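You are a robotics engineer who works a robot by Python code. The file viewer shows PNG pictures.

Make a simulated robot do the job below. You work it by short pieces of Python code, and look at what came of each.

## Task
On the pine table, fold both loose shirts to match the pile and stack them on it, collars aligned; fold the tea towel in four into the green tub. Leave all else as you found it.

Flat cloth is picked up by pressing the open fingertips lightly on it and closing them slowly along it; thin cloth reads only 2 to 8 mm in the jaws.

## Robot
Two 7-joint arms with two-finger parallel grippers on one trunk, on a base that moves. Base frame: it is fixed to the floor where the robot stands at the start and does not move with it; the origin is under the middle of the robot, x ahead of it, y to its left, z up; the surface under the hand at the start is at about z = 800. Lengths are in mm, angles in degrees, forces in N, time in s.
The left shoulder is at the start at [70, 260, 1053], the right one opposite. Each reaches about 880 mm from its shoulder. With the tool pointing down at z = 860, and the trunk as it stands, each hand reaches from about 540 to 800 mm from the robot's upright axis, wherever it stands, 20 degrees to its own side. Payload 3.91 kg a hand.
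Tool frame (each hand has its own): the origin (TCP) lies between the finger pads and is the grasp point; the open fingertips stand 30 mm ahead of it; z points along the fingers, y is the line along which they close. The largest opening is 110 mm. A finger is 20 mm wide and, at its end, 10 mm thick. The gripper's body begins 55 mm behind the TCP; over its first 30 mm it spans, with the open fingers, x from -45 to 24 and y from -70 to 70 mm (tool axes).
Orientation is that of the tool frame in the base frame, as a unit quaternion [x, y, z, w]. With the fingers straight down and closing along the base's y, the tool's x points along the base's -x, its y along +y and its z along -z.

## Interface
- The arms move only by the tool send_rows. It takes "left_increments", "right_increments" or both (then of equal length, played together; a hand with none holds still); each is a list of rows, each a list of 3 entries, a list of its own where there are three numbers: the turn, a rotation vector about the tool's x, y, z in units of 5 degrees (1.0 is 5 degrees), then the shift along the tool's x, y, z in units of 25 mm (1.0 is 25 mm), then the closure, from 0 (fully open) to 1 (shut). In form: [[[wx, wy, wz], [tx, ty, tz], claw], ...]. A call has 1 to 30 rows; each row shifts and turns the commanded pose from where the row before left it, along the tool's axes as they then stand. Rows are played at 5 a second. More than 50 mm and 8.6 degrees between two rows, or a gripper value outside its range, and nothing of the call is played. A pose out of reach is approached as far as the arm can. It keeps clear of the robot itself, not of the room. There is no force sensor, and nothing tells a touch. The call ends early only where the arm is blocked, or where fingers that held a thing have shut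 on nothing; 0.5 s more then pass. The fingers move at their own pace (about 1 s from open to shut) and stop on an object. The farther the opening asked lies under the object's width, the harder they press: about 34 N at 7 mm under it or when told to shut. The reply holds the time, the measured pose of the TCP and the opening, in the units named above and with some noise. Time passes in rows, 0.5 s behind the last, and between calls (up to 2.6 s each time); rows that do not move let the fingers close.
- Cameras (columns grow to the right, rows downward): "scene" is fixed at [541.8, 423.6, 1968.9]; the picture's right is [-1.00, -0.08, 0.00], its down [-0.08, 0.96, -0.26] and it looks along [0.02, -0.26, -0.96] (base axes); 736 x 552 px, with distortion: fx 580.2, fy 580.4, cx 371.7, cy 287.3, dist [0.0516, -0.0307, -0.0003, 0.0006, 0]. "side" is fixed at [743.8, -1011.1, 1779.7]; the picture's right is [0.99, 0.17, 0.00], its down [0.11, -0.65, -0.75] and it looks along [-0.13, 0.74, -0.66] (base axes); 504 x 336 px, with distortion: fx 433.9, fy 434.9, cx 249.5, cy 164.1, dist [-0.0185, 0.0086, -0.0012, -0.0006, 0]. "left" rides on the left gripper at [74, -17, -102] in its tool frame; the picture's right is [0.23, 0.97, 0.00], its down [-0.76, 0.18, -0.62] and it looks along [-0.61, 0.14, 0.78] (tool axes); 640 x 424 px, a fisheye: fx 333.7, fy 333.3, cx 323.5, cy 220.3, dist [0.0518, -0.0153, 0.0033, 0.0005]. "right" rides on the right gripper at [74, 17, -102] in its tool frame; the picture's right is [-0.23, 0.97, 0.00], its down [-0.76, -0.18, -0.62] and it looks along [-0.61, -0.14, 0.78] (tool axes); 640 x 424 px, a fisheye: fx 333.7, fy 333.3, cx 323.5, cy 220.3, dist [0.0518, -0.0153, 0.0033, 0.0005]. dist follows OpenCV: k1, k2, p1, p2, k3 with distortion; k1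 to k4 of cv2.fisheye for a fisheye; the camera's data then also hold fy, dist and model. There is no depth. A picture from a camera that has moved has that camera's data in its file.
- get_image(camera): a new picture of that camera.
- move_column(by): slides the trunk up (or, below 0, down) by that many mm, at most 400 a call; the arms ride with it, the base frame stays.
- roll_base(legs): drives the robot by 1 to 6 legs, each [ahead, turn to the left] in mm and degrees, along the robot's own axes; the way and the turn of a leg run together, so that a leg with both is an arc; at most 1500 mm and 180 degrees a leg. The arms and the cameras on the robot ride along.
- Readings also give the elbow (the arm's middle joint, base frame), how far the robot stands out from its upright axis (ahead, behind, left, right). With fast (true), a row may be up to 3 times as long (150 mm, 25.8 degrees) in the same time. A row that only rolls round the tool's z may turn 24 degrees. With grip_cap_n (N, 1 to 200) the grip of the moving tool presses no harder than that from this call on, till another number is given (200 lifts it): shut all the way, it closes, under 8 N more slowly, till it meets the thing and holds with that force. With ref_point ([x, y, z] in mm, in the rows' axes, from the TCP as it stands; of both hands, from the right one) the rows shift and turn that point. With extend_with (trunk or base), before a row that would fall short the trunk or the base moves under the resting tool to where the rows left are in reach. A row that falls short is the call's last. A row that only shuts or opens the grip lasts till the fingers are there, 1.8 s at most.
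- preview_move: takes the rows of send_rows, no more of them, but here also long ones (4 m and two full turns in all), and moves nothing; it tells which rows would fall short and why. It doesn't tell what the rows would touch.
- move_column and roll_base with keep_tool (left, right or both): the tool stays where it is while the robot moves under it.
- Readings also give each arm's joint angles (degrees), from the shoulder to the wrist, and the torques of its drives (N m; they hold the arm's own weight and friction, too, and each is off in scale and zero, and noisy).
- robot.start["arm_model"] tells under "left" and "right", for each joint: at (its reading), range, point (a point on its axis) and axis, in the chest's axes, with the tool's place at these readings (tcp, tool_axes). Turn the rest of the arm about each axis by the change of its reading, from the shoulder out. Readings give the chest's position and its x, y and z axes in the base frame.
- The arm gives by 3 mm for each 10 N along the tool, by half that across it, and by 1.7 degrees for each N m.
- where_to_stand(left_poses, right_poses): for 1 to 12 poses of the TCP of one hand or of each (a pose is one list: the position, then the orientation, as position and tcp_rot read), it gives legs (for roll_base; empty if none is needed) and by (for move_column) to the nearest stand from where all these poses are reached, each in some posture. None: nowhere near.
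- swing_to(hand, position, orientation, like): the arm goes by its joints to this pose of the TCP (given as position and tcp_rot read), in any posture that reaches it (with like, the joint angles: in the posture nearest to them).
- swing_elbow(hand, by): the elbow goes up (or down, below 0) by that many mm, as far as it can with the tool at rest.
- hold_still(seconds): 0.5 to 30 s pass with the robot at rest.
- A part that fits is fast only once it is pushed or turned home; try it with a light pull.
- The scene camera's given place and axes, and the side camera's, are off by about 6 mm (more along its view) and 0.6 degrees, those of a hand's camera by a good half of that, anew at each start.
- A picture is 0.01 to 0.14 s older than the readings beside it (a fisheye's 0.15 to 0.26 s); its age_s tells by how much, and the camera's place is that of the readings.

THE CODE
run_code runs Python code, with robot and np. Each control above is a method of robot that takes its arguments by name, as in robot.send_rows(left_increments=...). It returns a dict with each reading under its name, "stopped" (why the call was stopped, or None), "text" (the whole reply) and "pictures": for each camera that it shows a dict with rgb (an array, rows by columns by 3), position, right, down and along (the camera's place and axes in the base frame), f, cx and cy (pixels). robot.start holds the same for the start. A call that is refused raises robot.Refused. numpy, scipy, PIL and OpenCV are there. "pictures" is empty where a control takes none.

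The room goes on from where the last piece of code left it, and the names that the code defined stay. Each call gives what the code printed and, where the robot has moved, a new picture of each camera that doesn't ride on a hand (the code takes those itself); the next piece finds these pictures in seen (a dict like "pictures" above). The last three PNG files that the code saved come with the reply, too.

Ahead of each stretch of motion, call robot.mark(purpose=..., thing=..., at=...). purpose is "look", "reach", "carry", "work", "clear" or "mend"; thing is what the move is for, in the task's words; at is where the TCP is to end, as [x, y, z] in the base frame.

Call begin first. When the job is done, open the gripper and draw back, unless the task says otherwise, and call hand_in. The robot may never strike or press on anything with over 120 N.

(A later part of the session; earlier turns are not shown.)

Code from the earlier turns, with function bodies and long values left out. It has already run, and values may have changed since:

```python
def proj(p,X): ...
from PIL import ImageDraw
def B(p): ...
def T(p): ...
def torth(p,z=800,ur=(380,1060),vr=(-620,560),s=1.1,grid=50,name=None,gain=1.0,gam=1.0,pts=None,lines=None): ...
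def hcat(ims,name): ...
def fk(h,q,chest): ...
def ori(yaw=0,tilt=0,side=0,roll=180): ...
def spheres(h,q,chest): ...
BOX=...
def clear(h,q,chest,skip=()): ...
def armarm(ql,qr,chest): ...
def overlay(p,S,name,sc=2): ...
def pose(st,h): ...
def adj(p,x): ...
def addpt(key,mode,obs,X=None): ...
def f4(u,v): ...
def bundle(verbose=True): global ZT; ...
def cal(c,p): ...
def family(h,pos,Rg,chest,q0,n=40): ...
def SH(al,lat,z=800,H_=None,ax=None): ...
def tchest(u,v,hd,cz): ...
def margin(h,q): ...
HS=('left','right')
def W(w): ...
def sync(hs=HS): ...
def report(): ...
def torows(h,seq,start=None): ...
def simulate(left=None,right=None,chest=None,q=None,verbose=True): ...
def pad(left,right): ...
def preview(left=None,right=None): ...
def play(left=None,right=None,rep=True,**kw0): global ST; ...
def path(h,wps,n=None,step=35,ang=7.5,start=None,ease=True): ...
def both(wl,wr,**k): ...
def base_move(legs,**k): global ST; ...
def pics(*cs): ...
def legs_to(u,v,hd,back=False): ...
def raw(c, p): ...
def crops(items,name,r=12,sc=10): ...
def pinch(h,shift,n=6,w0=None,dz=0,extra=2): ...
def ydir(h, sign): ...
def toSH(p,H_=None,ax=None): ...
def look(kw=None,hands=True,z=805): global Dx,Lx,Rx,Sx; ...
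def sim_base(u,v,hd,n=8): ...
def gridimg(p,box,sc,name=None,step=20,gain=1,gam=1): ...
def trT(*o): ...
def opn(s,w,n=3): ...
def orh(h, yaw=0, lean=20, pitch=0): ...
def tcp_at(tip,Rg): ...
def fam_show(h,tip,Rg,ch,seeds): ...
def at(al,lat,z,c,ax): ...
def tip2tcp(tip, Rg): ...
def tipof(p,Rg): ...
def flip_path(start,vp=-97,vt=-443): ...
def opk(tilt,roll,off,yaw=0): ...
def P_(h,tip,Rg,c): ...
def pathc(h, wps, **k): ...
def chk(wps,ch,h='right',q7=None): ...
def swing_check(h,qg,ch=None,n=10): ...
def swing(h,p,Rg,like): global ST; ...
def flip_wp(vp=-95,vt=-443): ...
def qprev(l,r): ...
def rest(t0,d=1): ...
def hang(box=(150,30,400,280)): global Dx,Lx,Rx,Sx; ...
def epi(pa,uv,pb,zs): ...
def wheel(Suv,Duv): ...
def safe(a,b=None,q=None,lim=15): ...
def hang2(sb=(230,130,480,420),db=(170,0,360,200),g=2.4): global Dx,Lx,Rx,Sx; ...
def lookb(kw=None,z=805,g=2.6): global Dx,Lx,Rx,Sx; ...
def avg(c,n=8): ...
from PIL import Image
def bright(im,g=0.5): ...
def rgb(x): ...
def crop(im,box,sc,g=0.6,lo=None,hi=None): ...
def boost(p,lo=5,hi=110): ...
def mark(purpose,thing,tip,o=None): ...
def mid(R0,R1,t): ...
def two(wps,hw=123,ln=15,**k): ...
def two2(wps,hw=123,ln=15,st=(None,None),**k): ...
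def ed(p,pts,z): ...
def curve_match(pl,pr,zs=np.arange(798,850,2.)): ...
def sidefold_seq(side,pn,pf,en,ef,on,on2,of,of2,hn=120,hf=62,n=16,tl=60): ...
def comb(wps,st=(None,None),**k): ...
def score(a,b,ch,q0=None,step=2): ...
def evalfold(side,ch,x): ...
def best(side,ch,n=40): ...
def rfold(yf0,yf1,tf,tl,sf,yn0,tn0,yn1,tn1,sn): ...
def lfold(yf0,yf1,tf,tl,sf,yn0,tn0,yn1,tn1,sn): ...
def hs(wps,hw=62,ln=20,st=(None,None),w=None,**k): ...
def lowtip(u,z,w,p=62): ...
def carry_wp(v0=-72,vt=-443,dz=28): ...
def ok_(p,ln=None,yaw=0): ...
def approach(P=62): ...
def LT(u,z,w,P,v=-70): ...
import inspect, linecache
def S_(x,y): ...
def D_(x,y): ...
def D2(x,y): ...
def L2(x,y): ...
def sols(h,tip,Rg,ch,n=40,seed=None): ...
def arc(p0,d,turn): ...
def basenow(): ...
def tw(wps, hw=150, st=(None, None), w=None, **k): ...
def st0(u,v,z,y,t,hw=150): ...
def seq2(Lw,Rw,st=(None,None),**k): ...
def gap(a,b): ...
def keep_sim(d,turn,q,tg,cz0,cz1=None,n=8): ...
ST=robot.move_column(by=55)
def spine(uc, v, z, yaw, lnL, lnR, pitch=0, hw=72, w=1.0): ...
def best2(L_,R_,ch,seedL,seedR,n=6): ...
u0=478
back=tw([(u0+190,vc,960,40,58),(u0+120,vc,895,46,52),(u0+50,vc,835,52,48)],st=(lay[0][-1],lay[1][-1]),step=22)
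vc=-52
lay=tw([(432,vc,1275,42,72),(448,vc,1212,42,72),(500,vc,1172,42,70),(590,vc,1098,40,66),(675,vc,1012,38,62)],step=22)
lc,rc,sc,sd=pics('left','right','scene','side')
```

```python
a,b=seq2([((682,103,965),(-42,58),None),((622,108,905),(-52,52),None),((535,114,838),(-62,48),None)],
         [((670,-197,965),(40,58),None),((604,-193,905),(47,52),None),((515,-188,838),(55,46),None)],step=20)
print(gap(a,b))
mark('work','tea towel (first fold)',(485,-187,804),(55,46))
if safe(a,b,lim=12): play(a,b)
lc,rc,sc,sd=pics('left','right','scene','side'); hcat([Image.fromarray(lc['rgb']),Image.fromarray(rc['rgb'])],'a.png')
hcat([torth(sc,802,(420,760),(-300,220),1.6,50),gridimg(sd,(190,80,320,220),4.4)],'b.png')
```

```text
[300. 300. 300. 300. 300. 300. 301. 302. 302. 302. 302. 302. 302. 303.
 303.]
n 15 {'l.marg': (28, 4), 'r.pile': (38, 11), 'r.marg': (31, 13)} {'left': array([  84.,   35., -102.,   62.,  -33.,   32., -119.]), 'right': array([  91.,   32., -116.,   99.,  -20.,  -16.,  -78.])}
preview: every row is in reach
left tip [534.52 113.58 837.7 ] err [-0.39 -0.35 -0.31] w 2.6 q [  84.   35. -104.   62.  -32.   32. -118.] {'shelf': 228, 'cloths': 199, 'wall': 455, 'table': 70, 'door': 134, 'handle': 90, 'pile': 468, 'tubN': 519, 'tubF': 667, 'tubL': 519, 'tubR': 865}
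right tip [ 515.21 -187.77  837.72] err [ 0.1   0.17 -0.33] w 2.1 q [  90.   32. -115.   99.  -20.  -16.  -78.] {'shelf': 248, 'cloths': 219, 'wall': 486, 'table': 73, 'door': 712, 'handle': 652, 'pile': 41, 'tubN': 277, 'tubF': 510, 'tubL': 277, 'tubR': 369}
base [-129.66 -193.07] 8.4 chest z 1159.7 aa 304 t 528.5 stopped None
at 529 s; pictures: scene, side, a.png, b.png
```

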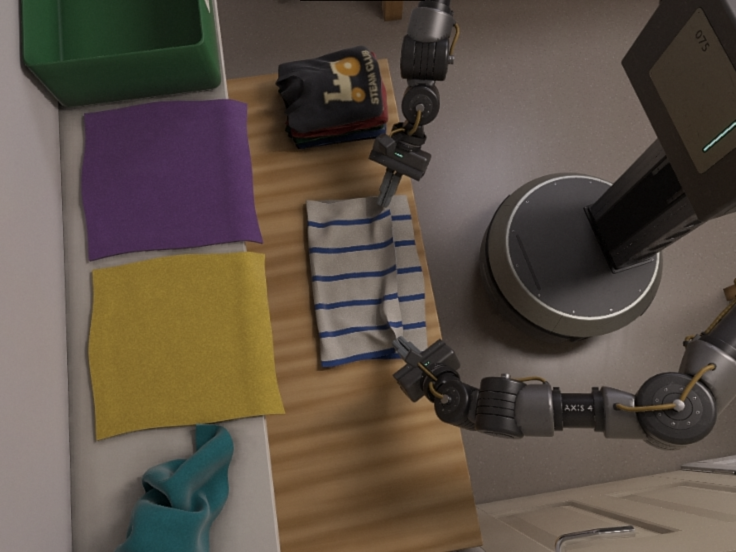

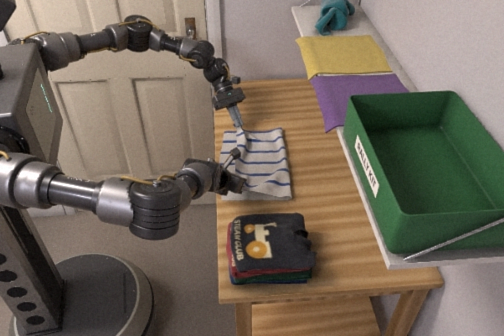

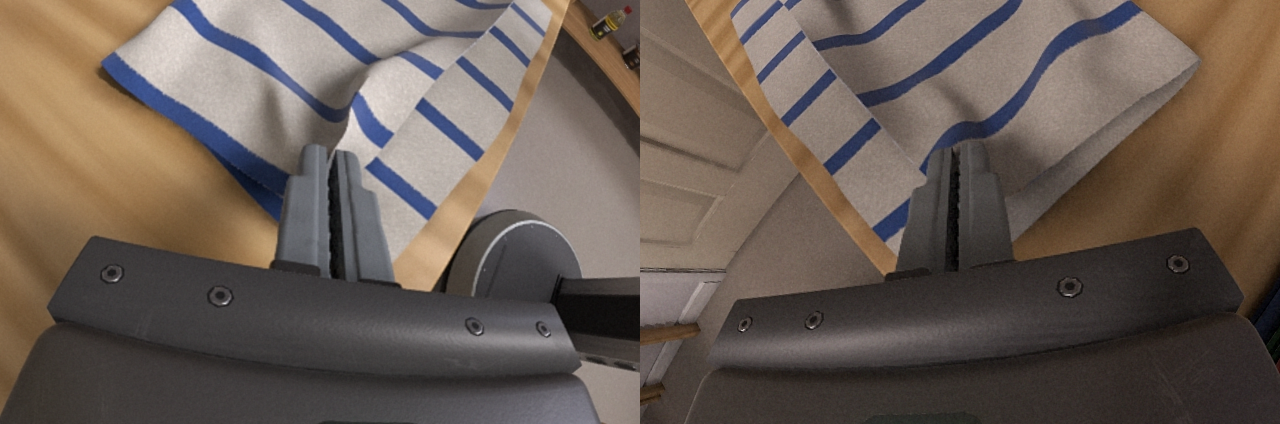

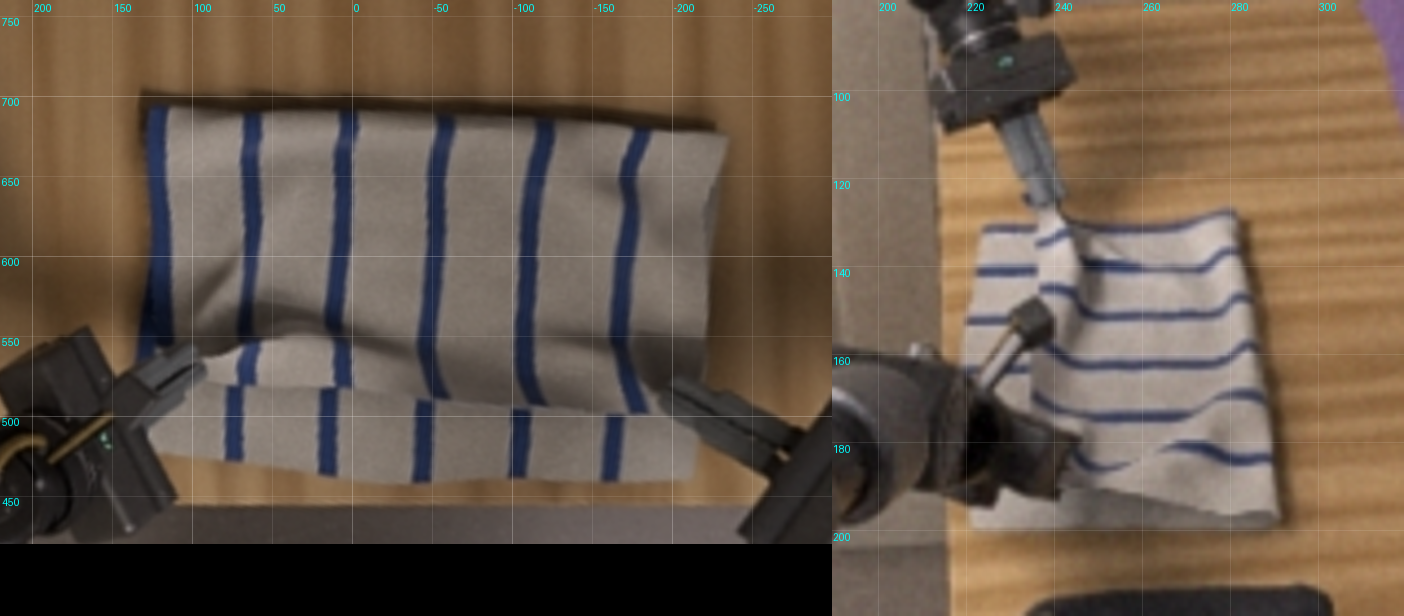

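```python
a,b=seq2([((508,116,816),(-64,48),None),((499,117,804),(-65,48),None)],[((489,-186,816),(57,46),None),((481,-186,804),(58,46),None)],n=6)
print(gap(a,b))
mark('work','tea towel (first fold)',(481,-186,804),(58,46))
if safe(a,b,lim=12): play(a,b)
lc,rc,sc,sd=pics('left','right','scene','side'); hcat([Image.fromarray(lc['rgb']),Image.fromarray(rc['rgb'])],'a.png')
hcat([torth(sc,802,(420,760),(-300,220),1.6,50),gridimg(sd,(190,80,320,220),4.4)],'b.png')
```

```text
[302. 302. 302. 303. 303. 304.]
n 6 {'l.table': (37, 5), 'l.marg': (43, 3), 'r.table': (39, 5), 'r.pile': (40, 4), 'r.marg': (30, 5)} {'left': array([  81.,   38., -104.,   68.,  -30.,   31., -121.]), 'right': array([  87.,   32., -117.,  102.,  -16.,  -19.,  -83.])}
preview: every row is in reach
left tip [498.67 116.56 803.78] err [-0.38 -0.49 -0.21] w 2.6 q [  81.   38. -104.   68.  -30.   30. -121.] {'shelf': 273, 'cloths': 245, 'wall': 487, 'table': 37, 'door': 115, 'handle': 72, 'pile': 471, 'tubN': 546, 'tubF': 700, 'tubL': 546, 'tubR': 883}
right tip [ 481.08 -185.69  804.51] err [0.07 0.22 0.47] w 2.1 q [  86.   33. -116.  102.  -17.  -19.  -83.] {'shelf': 290, 'cloths': 262, 'wall': 515, 'table': 39, 'door': 713, 'handle': 659, 'pile': 40, 'tubN': 320, 'tubF': 549, 'tubL': 320, 'tubR': 371}
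base [-129.66 -193.07] 8.4 chest z 1159.7 aa 307 t 530.2 stopped None
at 530 s; pictures: scene, side, a.png, b.png
```

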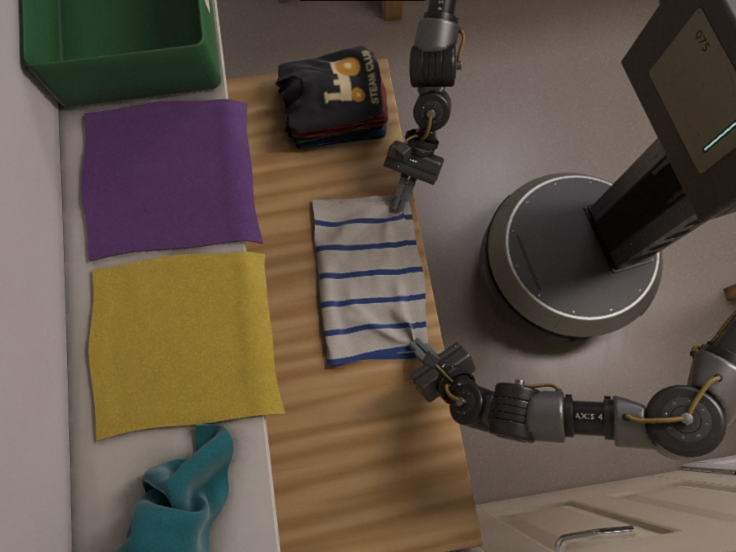

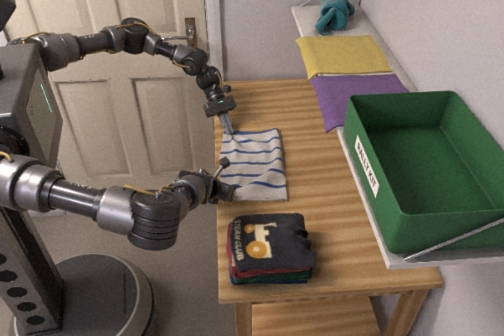

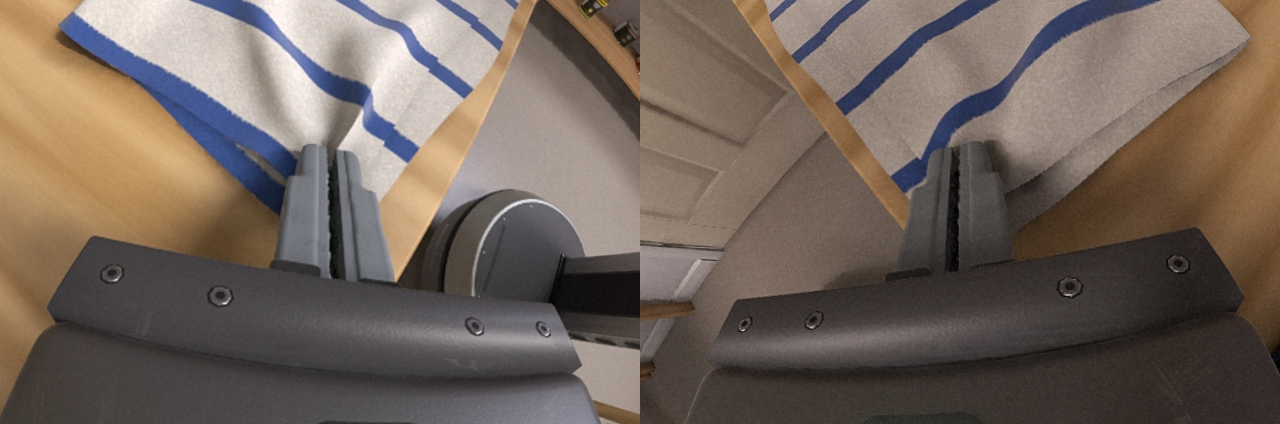

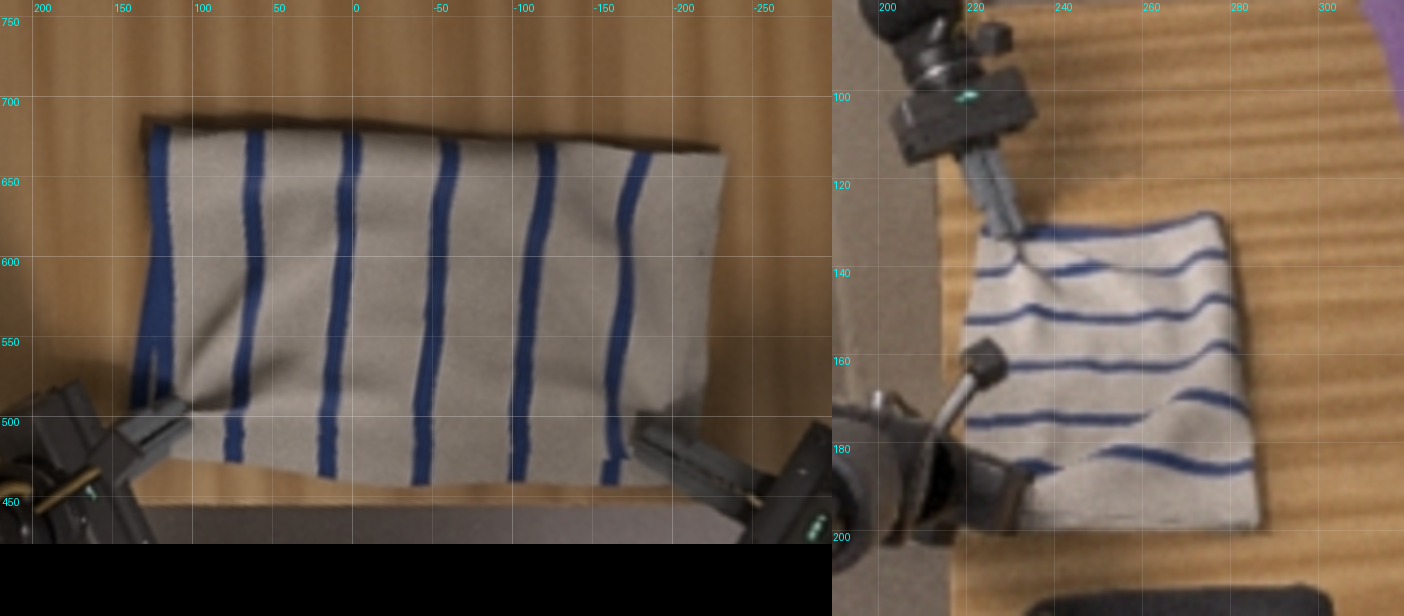

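```python
a,b=seq2([((494,119,804),(-65,48),W(38))],[((477,-187,804),(58,46),W(38))],n=6,ease=False)
a+=[a[-1]]*3; b+=[b[-1]]*3
a2,b2=seq2([((492,124,825),(-65,48),W(38)),((480,130,900),(-62,45),W(38))],[((475,-192,825),(58,46),W(38)),((465,-195,900),(55,42),W(38))],st=(a[-1],b[-1]),n=6)
mark('clear','tea towel',(465,-195,900),(55,42))
if safe(a+a2,b+b2,lim=12): play(a+a2,b+b2)
lc,rc,sc,sd=pics('left','right','scene','side'); hcat([Image.fromarray(lc['rgb']),Image.fromarray(rc['rgb'])],'a.png')
hcat([torth(sc,802,(420,760),(-300,220),1.6,50),gridimg(sd,(190,80,320,220),4.4)],'b.png')
```

```text
n 15 {'l.table': (37, 0), 'l.marg': (43, 0), 'r.table': (39, 0), 'r.pile': (36, 10), 'r.marg': (31, 0)} {'left': array([  92.,   45., -102.,   82.,  -39.,   25., -113.]), 'right': array([ 100.,   33., -113.,  112.,  -33.,  -18.,  -65.])}
preview: every row is in reach
left tip [480.24 130.24 900.13] err [0.25 0.28 0.12] w 38.2 q [  92.   45. -102.   82.  -40.   26. -113.] {'shelf': 260, 'cloths': 229, 'wall': 508, 'table': 137, 'door': 84, 'handle': 90, 'pile': 483, 'tubN': 540, 'tubF': 701, 'tubL': 540, 'tubR': 882}
right tip [ 465.06 -194.52  900.21] err [-0.    0.53  0.21] w 38.2 q [ 102.   33. -114.  112.  -33.  -18.  -64.] {'shelf': 274, 'cloths': 244, 'wall': 533, 'table': 141, 'door': 714, 'handle': 650, 'pile': 62, 'tubN': 299, 'tubF': 539, 'tubL': 299, 'tubR': 374}
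base [-129.66 -193.07] 8.4 chest z 1154.8 aa 323 t 534.6 stopped None
at 535 s; pictures: scene, side, a.png, b.png
```

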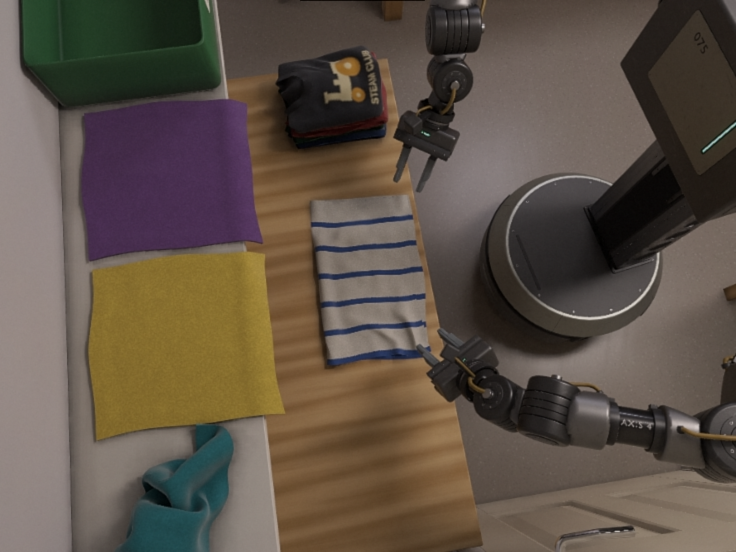

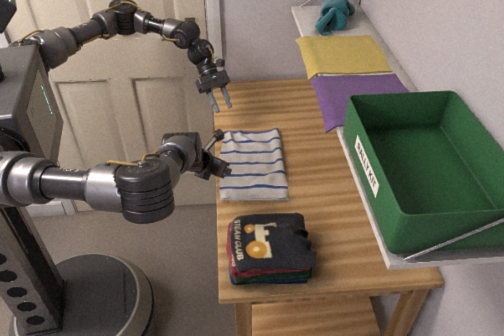

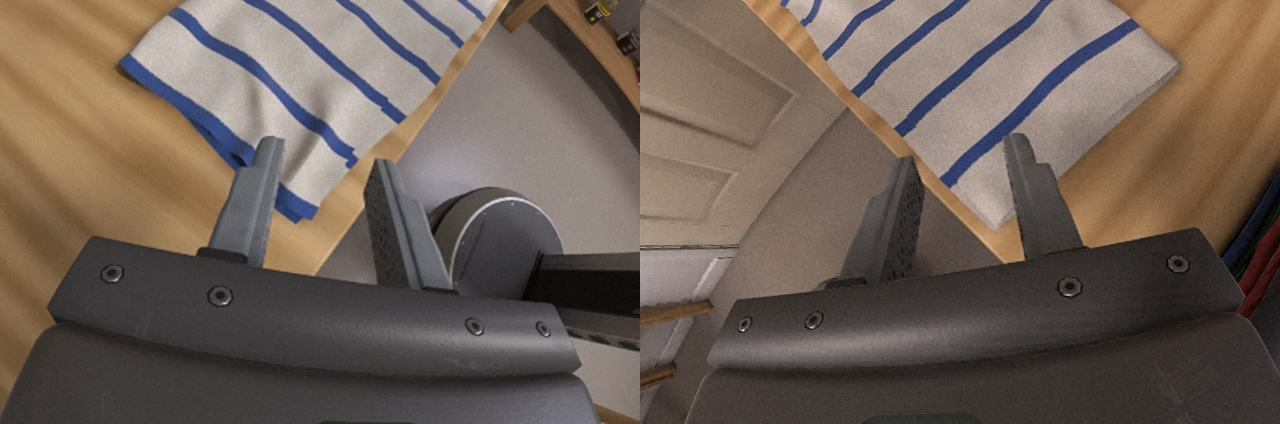

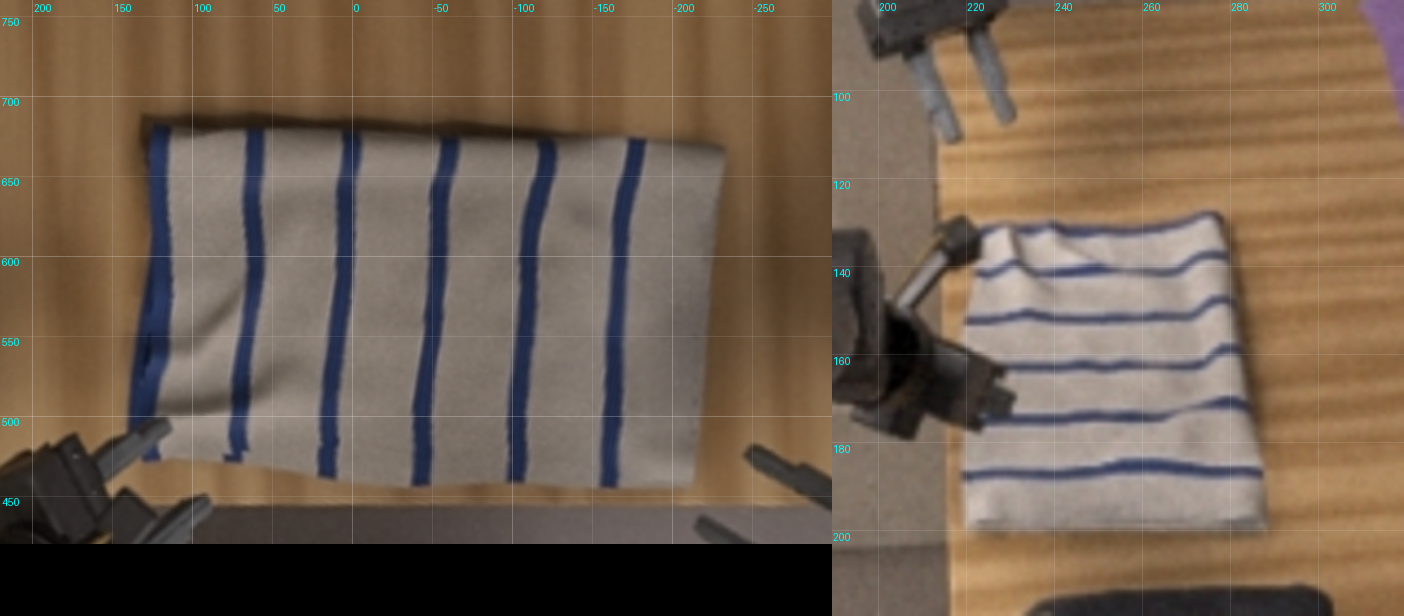

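```python
sc=avg('scene',5)
torth(sc,804,(430,710),(-260,170),3,20,'b.png',lines=[[(455,-36.2),(680,-49.8)]],pts=[(487,-38),(648,-48)])
res=[]
import time; t0=time.time()
for bp in [(60,-350,36),(100,-350,36),(100,-350,44),(100,-390,40),(100,-390,46),(100,-430,44),(100,-430,50),(60,-300,32),(100,-300,36)]:
  for cz in (1130,):
    for lnL,lnR in [(10,0),(14,-8)]:
        print(bp,cz,lnL,lnR,best2(*spine(567,-43,800,86.6,lnL,lnR,hw=80),tchest(*bp,cz),[100,0,-120,90,-50,0,130],[100,10,-115,60,-65,0,0],n=6))
```

```text
(60, -350, 36) 1130 10 0 (20, 20, 43, array([ 107.,   -3., -126.,   93.,  -47.,    7.,  147.]), array([  98.,   -3., -127.,   51.,  -64.,   29.,    8.]), {})
(60, -350, 36) 1130 14 -8 (25, 14, 44, array([ 101.,    2., -117.,   95.,  -54.,   -2.,  143.]), array([  97.,   -2., -120.,   54.,  -70.,   15.,    8.]), {})
(100, -350, 36) 1130 10 0 (20, 22, 49, array([ 108.,    1., -127.,  103.,  -46.,    2.,  151.]), array([ 100.,   -1., -125.,   63.,  -62.,   24.,   17.]), {})
(100, -350, 36) 1130 14 -8 (23, 20, 41, array([ 103.,    5., -119.,  105.,  -53.,   -6.,  149.]), array([ 101.,   -3., -127.,   67.,  -62.,   17.,   21.]), {})
(100, -350, 44) 1130 10 0 (19, 21, 58, array([  97.,   -4., -109.,   91.,  -64.,   -0.,  137.]), array([ 101.,   12., -123.,   77.,  -63.,   17.,   23.]), {'cloths': 27})
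(100, -350, 44) 1130 14 -8 (21, 15, 54, array([  98.,   -2., -110.,   95.,  -60.,   -5.,  139.]), array([ 100.,   12., -119.,   79.,  -69.,    7.,   25.]), {'cloths': 26})
(100, -390, 40) 1130 10 0 (27, 17, 48, array([ 101.,    4., -117.,   95.,  -57.,    2.,  138.]), array([  97.,   -2., -122.,   55.,  -67.,   24.,   12.]), {})
(100, -390, 40) 1130 14 -8 (18, 18, 45, array([ 109.,    1., -129.,  100.,  -41.,    1.,  144.]), array([  99.,   -3., -124.,   60.,  -66.,   17.,   18.]), {})
(100, -390, 46) 1130 10 0 (20, 19, 54, array([  99.,   -3., -113.,   87.,  -59.,    4.,  132.]), array([  99.,    9., -121.,   68.,  -65.,   20.,   20.]), {'cloths': 36})
(100, -390, 46) 1130 14 -8 (20, 20, 49, array([ 104.,   -3., -121.,   93.,  -48.,    2.,  137.]), array([ 101.,    7., -126.,   72.,  -64.,   14.,   25.]), {})
(100, -430, 44) 1130 10 0 (16, 19, 40, array([ 108.,   -2., -131.,   89.,  -41.,   11.,  136.]), array([  97.,   -3., -128.,   48.,  -64.,   30.,   13.]), {})
(100, -430, 44) 1130 14 -8 (25, 19, 36, array([ 103.,    3., -122.,   92.,  -48.,    3.,  132.]), array([  98.,   -4., -128.,   53.,  -65.,   22.,   17.]), {})
(100, -430, 50) 1130 10 0 (18, 16, 50, array([  94.,   -4., -106.,   76.,  -66.,    3.,  118.]), array([  97.,    9., -120.,   60.,  -68.,   20.,   17.]), {})
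(100, -430, 50) 1130 14 -8 (21, 15, 45, array([  94.,   -1., -105.,   81.,  -63.,   -1.,  120.]), array([  99.,    8., -122.,   64.,  -69.,   13.,   21.]), {})
(60, -300, 32) 1130 10 0 (19, 19, 46, array([ 104.,   -1., -119.,   97.,  -54.,    2.,  153.]), array([  99.,    0., -123.,   60.,  -65.,   24.,    8.]), {})
(60, -300, 32) 1130 14 -8 (21, 17, 39, array([  98.,    3., -110.,  100.,  -63.,   -8.,  151.]), array([  99.,    1., -121.,   65.,  -67.,   13.,   11.]), {})
(100, -300, 36) 1130 10 0 (20, 23, 49, array([  98.,   -0., -110.,  102.,  -64.,   -4.,  152.]), array([ 102.,    7., -124.,   78.,  -60.,   18.,   22.]), {})
(100, -300, 36) 1130 14 -8 (18, 16, 43, array([  96.,    2., -107.,  105.,  -66.,  -11.,  152.]), array([ 100.,    7., -119.,   80.,  -68.,    7.,   23.]), {'cloths': 36})
at 535 s; pictures: b.png
```

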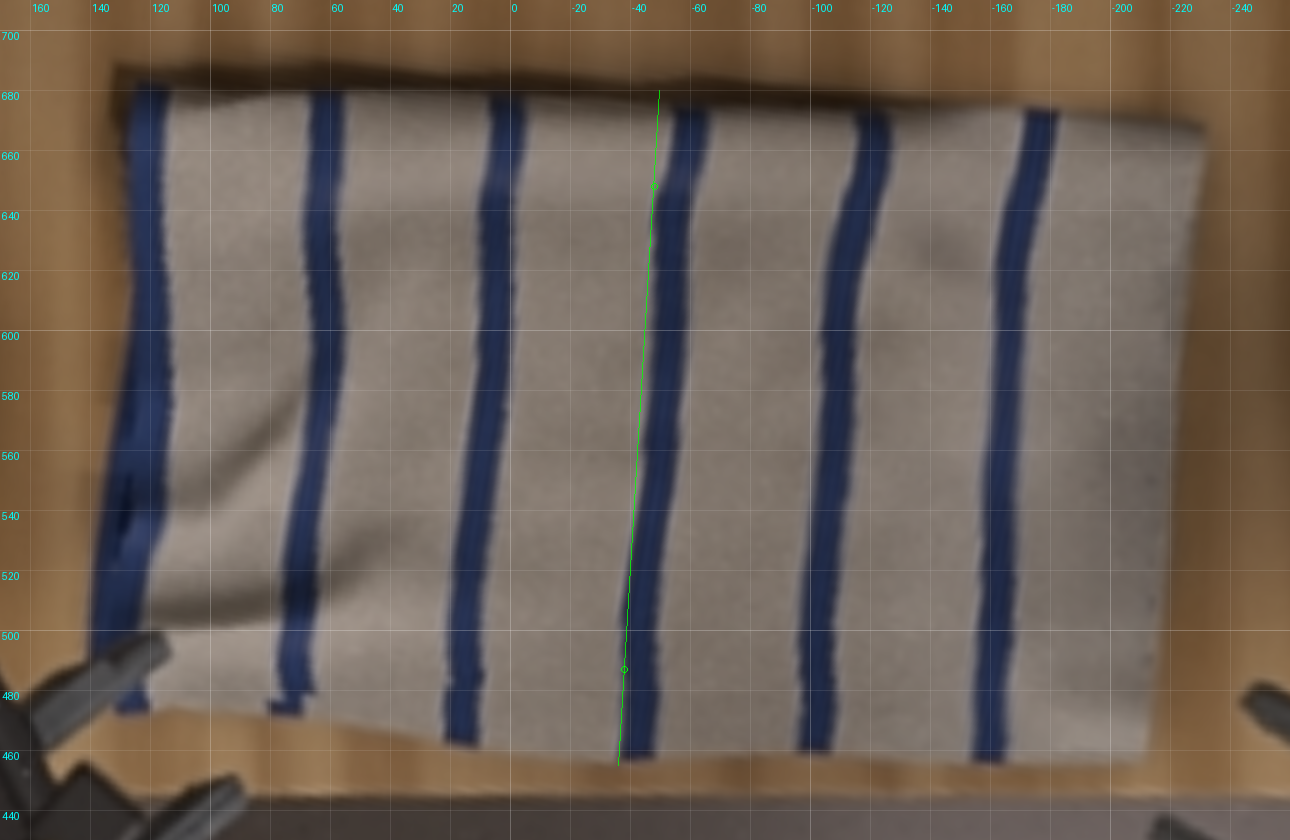

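```python
print('bench leg foot',ed(sc,[(392,18)],0),'other',ed(sc,[(728,295)],0))
L0=cal('left',robot.start['pictures']['left']) if 'left' in robot.start.get('pictures',{}) else None
print(robot.start['pictures'].keys())
lc=avg('left',3)
Image.fromarray(lc['rgb'].astype(np.uint8)).resize((1280,848),Image.BICUBIC).save('a.png')
from scipy.optimize import fsolve
def run_legs(p,legs):
    for d,t in legs: p=arc(p,d,t)
    return p
tgt=(98,-438,46)
def legs_of(x): return [[70,x[0]],[x[1],0],[50,tgt[2]-basenow()[2]-x[0]]]
x=fsolve(lambda x:np.array(run_legs(basenow(),legs_of(x))[:2])-tgt[:2],[-60,250]); LG=legs_of(x); print(LG)
def rel(x,y,z,bp=None):
    u,v,h=bp or basenow(); c_,s_=np.cos(np.radians(h)),np.sin(np.radians(h)); return (u+x*c_-y*s_,v+x*s_+y*c_,z)
h0=basenow()[2]
a,b=seq2([(rel(530,130,1000),(h0-50,40),W(44))],[(rel(540,-105,1000),(h0+5,38),W(44))])
q=simulate(a,b)
def ride(legs,q,cz,n=8):
    p=basenow(); w={}; lo=np.full(3,1e9)
    for d,t in legs:
        for s in np.linspace(0,1,n):
            ch=tchest(*arc(p,d*s,t*s),cz)
            for h in HS:
                for k,c_ in clear(h,q[h],ch).items(): w[h[0]+'.'+k]=min(w.get(h[0]+'.'+k,1e9),c_)
                S=spheres(h,q[h],ch); C=T(S[:,:3]); i=np.argmin(C[:,1]-S[:,3])
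                if C[i,1]-S[i,3]<lo[1]: lo=C[i]-[0,S[i,3],0]
        p=arc(p,d,t)
    print('ride',{k:v for k,v in w.items() if v<90},'rightmost',np.round(lo),'end',np.round(p)); return p
ride(LG,q,1155)
```

```text
bench leg foot [[  266.85 -1299.45]] other [[-686.89    0.47]]
dict_keys(['scene', 'right', 'left', 'side'])
[[70, np.float64(-67.78640863922057)], [np.float64(245.7405689216188), 0], [50, np.float64(105.38640863922058)]]
n 7 {'l.marg': (20, 6), 'r.pile': (68, 0), 'r.marg': (14, 6)} {'left': array([106.,  43., -94., 124., -55.,  -8., -58.]), 'right': array([ 123.,   15., -113.,  125.,  -70.,  -18.,   14.])}
ride {'l.shelf': 62, 'l.cloths': 46, 'l.tubN': 24, 'l.tubL': 27} rightmost [  108. -1025.  1349.] end [  98. -438.   46.]
at 535 s; pictures: a.png
```

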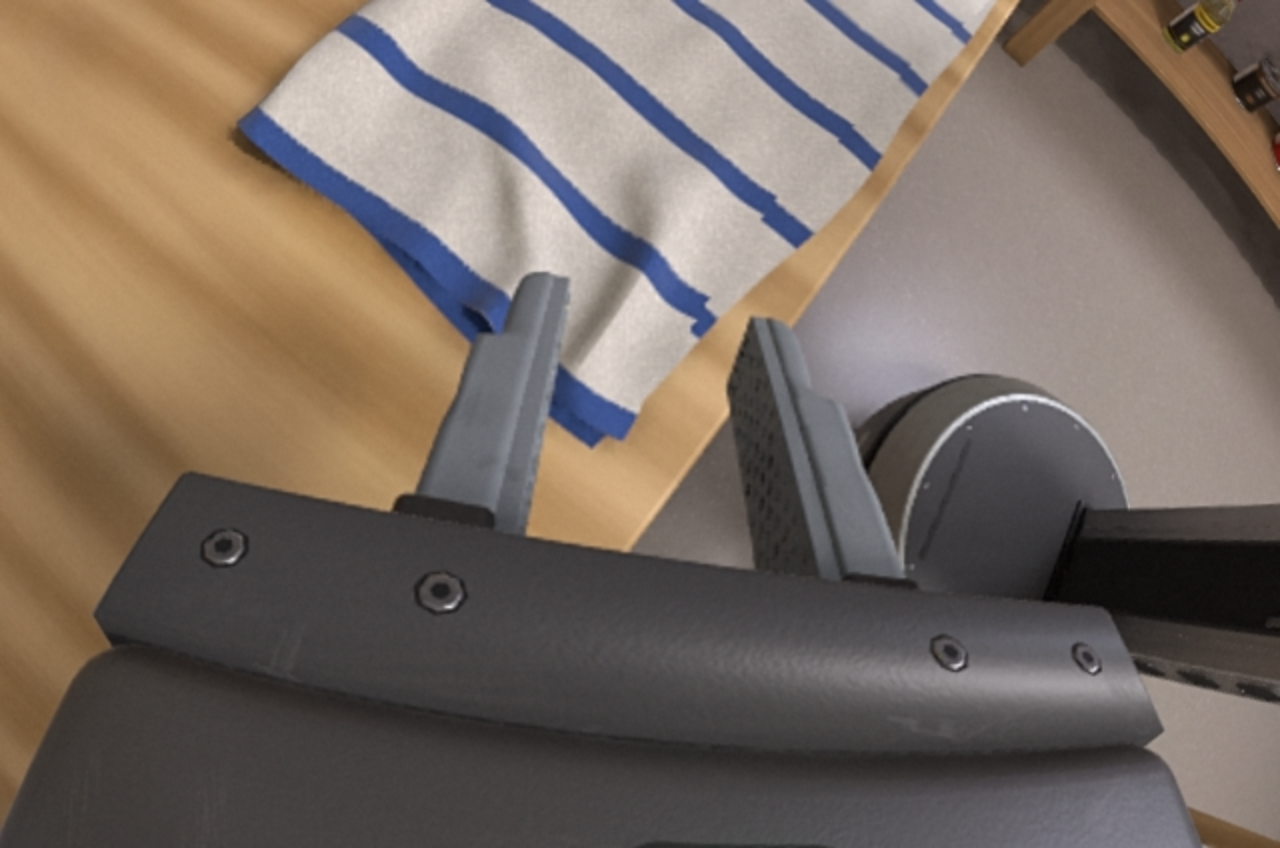

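```python
a,b=seq2([(rel(555,95,1000),(h0-46,40),W(44))],[(rel(545,-125,1000),(h0+5,38),W(44))])
q=simulate(a,b)
for l3 in (50,120,170):
    def legs_of(x): return [[50,x[0]],[x[1],0],[l3,tgt[2]-basenow()[2]-x[0]]]
    x=fsolve(lambda x:np.array(run_legs(basenow(),legs_of(x))[:2])-tgt[:2],[-60,250]); LG=legs_of(x); print(np.round(LG,1))
    ride(LG,q,1155,14)
ch=tchest(*tgt,1155)
for h in HS:
    _,_,tcp,Rt=fk(h,q[h],ch); print(h,T(tcp+30*Rt[:,2]))
for cz in (1100,1155):
  for tl,tr in [(12,4),(16,8),(10,0)]:
    print(cz,tl,tr,best2(((487,-38,800),ori(-3.4,tl)),((648,-48,800),ori(-3.4,tr)),tchest(*tgt,cz),[100,0,-120,90,-50,0,-50],[100,10,-115,60,-65,0,0],n=8))
```

```text
n 7 {'l.marg': (25, 6), 'r.pile': (67, 0), 'r.marg': (15, 6)} {'left': array([105.,  35., -94., 119., -57., -12., -53.]), 'right': array([ 123.,   18., -113.,  125.,  -69.,  -19.,   11.])}
[[ 50.  -65.8]
 [262.3   0. ]
 [ 50.  103.4]]
ride {'l.shelf': 73, 'l.cloths': 62, 'l.tubN': 35, 'l.tubL': 43, 'r.cloths': 85} rightmost [   41. -1038.  1346.] end [  98. -438.   46.]
[[ 50.  -75.2]
 [221.8   0. ]
 [120.  112.8]]
ride {'l.cloths': 89, 'l.tubN': 84, 'l.tubL': 87} rightmost [   77. -1039.  1346.] end [  98. -438.   46.]
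[[ 50.  -82.5]
 [193.3   0. ]
 [170.  120.1]]
ride {} rightmost [   86. -1039.  1346.] end [  98. -438.   46.]
left [ 426.38   26.81 1006.66]
right [ 574.53 -127.52 1006.31]
1100 12 4 (25, 18, 33, array([ 103.,    2., -116.,   87.,  -56.,    8.,  -52.]), array([ 101.,   -1., -129.,   53.,  -65.,   28.,   16.]), {})
1100 16 8 (27, 18, 35, array([ 103.,    4., -115.,   91.,  -53.,    3.,  -51.]), array([ 102.,   -2., -129.,   56.,  -65.,   24.,   19.]), {})
1100 10 0 (22, 17, 32, array([ 106.,   -1., -120.,   85.,  -53.,   12.,  -51.]), array([ 100.,   -1., -126.,   50.,  -67.,   31.,   13.]), {})
1155 12 4 (25, 18, 33, array([  95.,    2., -113.,   83.,  -58.,    1.,  -57.]), array([  95.,   -2., -129.,   49.,  -63.,   25.,   15.]), {})
1155 16 8 (27, 17, 34, array([  96.,    4., -116.,   88.,  -52.,   -2.,  -55.]), array([  96.,   -2., -130.,   52.,  -63.,   21.,   18.]), {})
1155 10 0 (23, 18, 32, array([  95.,    0., -114.,   81.,  -59.,    4.,  -57.]), array([  93.,   -2., -125.,   45.,  -66.,   27.,   11.]), {})
at 535 s; pictures: none, as the robot has not moved
```

```python
l3=115
x=fsolve(lambda x:np.array(run_legs(basenow(),legs_of(x))[:2])-[94,-438],[-60,250]); LG=[[float(round(d,1)),float(round(t,1))] for d,t in legs_of(x)]; print(LG)
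mark('reach','tea towel (middle line)',(648,-48,800),(-3.4,6))
if safe(a,b,lim=25) and play(a,b,rep=False):
    ride(LG,{h:np.array(ST[h+'_joint angles']) for h in HS},ST['chest position'][2],14)
    print({h:np.round(ST[h+'_joint angles']) for h in HS})
```

```text
[[50.0, -75.3], [222.5, 0.0], [115.0, 112.9]]
n 7 {'l.marg': (25, 6), 'r.marg': (15, 6)} {'left': array([105.,  35., -94., 119., -57., -12., -53.]), 'right': array([ 123.,   18., -113.,  125.,  -69.,  -19.,   11.])}
preview: every row is in reach
ride {'l.tubN': 85, 'l.tubL': 89} rightmost [   77. -1038.  1350.] end [  94. -438.   46.]
{'left': array([105.,  35., -95., 119., -56., -12., -52.]), 'right': array([ 123.,   18., -114.,  126.,  -68.,  -20.,   11.])}
at 537 s; pictures: scene, side
```

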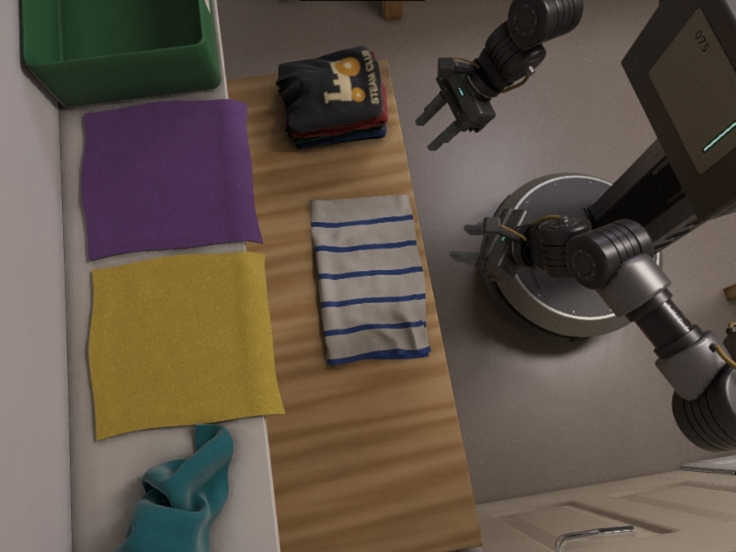

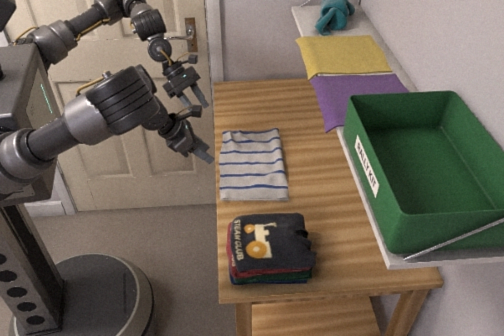

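```python
p=basenow(); P=[]
for d,t in LG:
    for s in np.linspace(0,1,8):
        ch=tchest(*arc(p,d*s,t*s),1155); pts,_,_,_=fk('right',ST['right_joint angles'],ch); e=T(pts[3]); bb=np.array(arc(p,d*s,t*s)[:2]); r=e[:2]-bb; P.append(np.r_[e[:2]+80*r/np.linalg.norm(r),0])
    p=arc(p,d,t)
P=np.array(P); print(P[:,:2].round().tolist())
I=Image.fromarray(bright(lc['rgb'].astype(np.uint8),.7) if False else (255*(lc['rgb']/255.)**.7).astype(np.uint8)).resize((1280,848)); d=ImageDraw.Draw(I)
for x,y in proj(lc,B(P))*2: d.ellipse([x-4,y-4,x+4,y+4],outline=(0,255,0))
I.save('a.png')
I=Image.fromarray((255*(sc['rgb']/255.)**.7).astype(np.uint8)); d=ImageDraw.Draw(I)
for x,y in proj(sc,B(P)): d.ellipse([x-4,y-4,x+4,y+4],outline=(0,255,0))
I.save('b.png')
```

```text
[[369.0, -527.0], [305.0, -614.0], [226.0, -687.0], [135.0, -745.0], [34.0, -784.0], [-72.0, -804.0], [-180.0, -804.0], [-286.0, -783.0], [-286.0, -783.0], [-273.0, -812.0], [-261.0, -842.0], [-248.0, -871.0], [-236.0, -900.0], [-223.0, -929.0], [-211.0, -958.0], [-198.0, -988.0], [-198.0, -988.0], [-25.0, -1034.0], [155.0, -1030.0], [327.0, -977.0], [477.0, -877.0], [593.0, -741.0], [667.0, -577.0], [693.0, -399.0]]
at 537 s; pictures: a.png, b.png
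```

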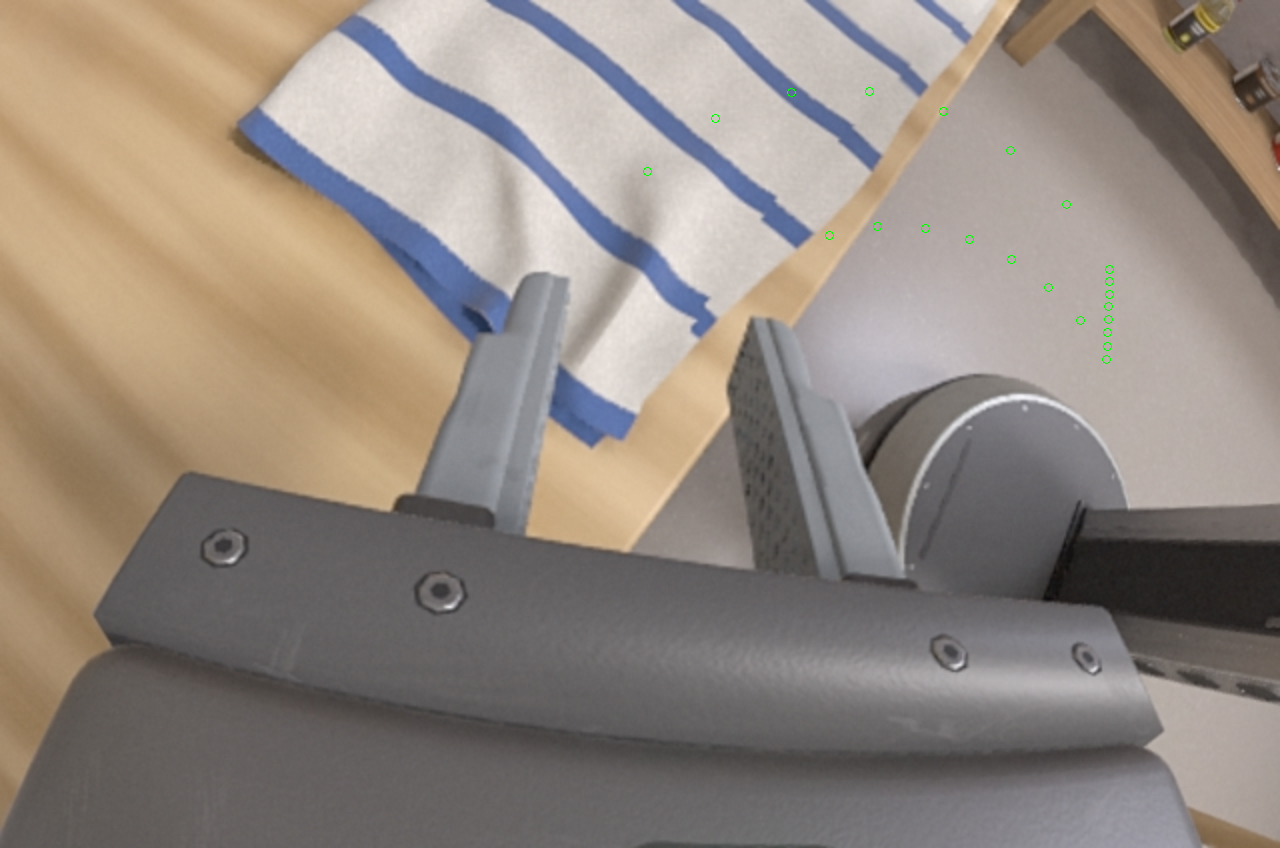

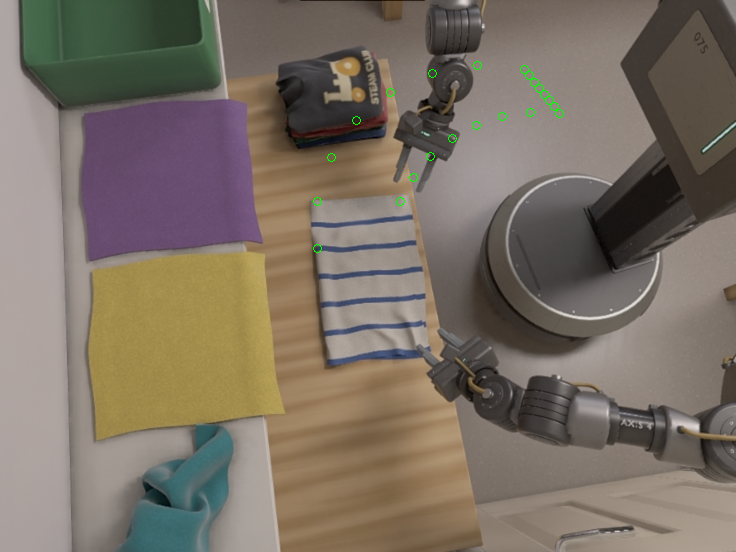

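```python
base_move(LG)
print(ST['text'][:200])
lc,rc=pics('left','right'); hcat([Image.fromarray(lc['rgb']),Image.fromarray(rc['rgb'])],'a.png')
SL=(486,-38); SR=(648,-48); oL=(-3.4,13); oR=(-3.4,6)
a,b=seq2([((455,-5,930),(-3,25),W(44)),((480,-36,845),oL,W(44))],[((615,-85,930),(15,20),W(44)),((645,-49,845),oR,W(44))])
a2,b2=seq2([((*SL,801),oL,W(44))],[((*SR,801),oR,W(44))],st=(a[-1],b[-1]),n=4)
simulate(a+a2,b+b2)
```

```text
left tip [ 422.65   13.63 1000.11] err [0. 0. 0.] w 44.2 q [105.  35. -95. 119. -56. -12. -52.] {'shelf': 335, 'cloths': 305, 'wall': 607, 'table': 255, 'door': 295, 'handle': 329, 'pile': 341, 'tubN': 464, 'tubF': 681, 'tubL': 464, 'tubR': 738}
right tip [ 569.45 -150.99 1000.23] err [0. 0. 0.] w 44.2 q [ 123.   18. -114.  126.  -68.  -20.   11.] {'shelf': 159, 'cloths': 129, 'wall': 342, 'table': 246, 'door': 660, 'handle': 605, 'pile': 172, 'tubN': 116, 'tubF': 344, 'tubL': 141, 'tubR': 249}
base [  94.09 -443.13] 44.6 chest z 1158.4 aa 121 t 546.7 stopped None
clock: 546.7
left_position: [395.4, 112.9, 1029.5]
left_tcp_rot: [0.934, 0.103, 0.341, -0.038]
left_gripper_width: 44.2
left_joint angles: [105.3, 35.3, -94.8, 119.0, -56.0, -12.2, -52.4]
left_joint t
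n 14 {'l.table': (66, 13), 'l.marg': (20, 8), 'r.shelf': (66, 7), 'r.cloths': (39, 6), 'r.table': (68, 13), 'r.marg': (12, 5), 'aa': (31, 6)} {'left': array([  92.,    5., -108.,   83.,  -61.,   -2.,  -60.]), 'right': array([  92.,   -7., -128.,   37.,  -67.,   25.,    8.])}
at 547 s; pictures: scene, side, a.png
```

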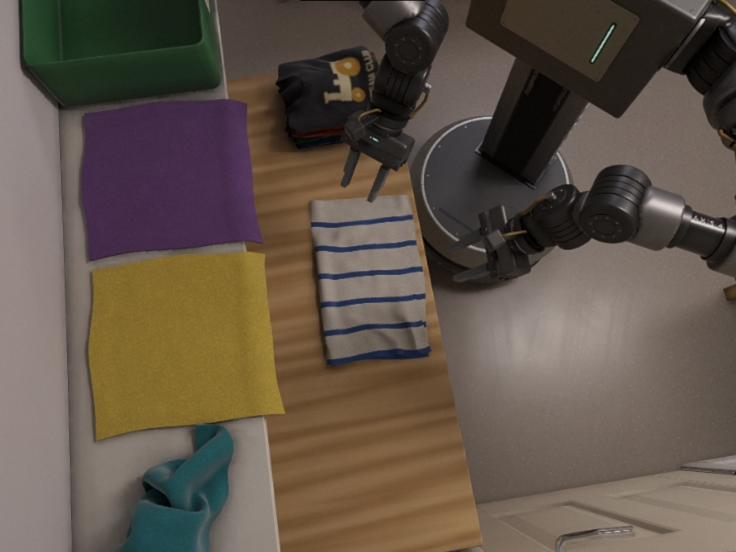

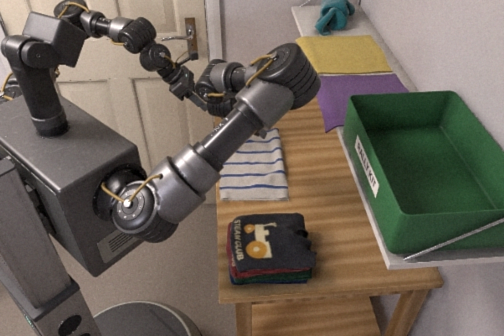

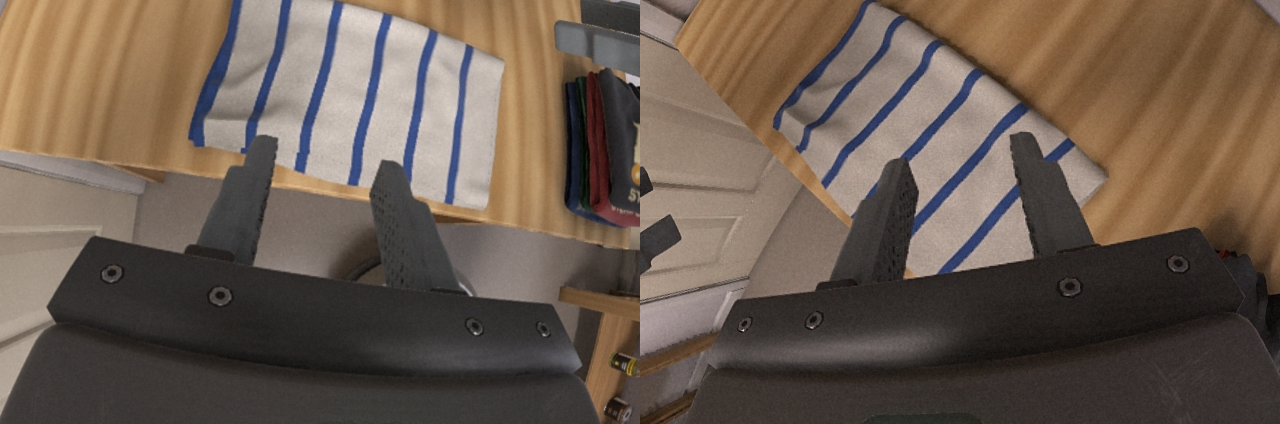

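```python
mark('reach','tea towel (middle line)',(648,-48,801),oR)
if safe(a,b,lim=25): play(a,b)
lc=avg('left',3); rc=avg('right',3); hcat([Image.fromarray(lc['rgb'].astype(np.uint8)),Image.fromarray(rc['rgb'].astype(np.uint8))],'a.png')
hcat([torth(lc,803,(440,620),(-130,50),3.6,20,pts=[SL]),torth(rc,805,(560,740),(-140,40),3.6,20,pts=[SR])],'b.png')
```

```text
n 10 {'l.marg': (20, 8), 'r.cloths': (39, 6), 'r.marg': (12, 5), 'aa': (31, 6)} {'left': array([  96.,    7., -106.,   86.,  -64.,    0.,  -57.]), 'right': array([  97.,   -5., -125.,   42.,  -70.,   25.,    9.])}
preview: every row is in reach
left tip [479.57 -36.   845.11] err [-0.52 -0.02  0.12] w 44.2 q [  96.    7. -105.   86.  -65.   -0.  -58.] {'shelf': 220, 'cloths': 191, 'wall': 473, 'table': 110, 'door': 379, 'handle': 341, 'pile': 235, 'tubN': 365, 'tubF': 551, 'tubL': 365, 'tubR': 668}
right tip [644.69 -48.83 845.14] err [-0.22  0.31  0.12] w 44.2 q [  96.   -6. -125.   40.  -72.   25.    7.] {'shelf': 81, 'cloths': 51, 'wall': 291, 'table': 112, 'door': 490, 'handle': 488, 'pile': 202, 'tubN': 147, 'tubF': 383, 'tubL': 147, 'tubR': 364}
base [  94.  -443.1] 44.6 chest z 1158.5 aa 37 t 549.4 stopped None
at 549 s; pictures: scene, side, a.png, b.png
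```

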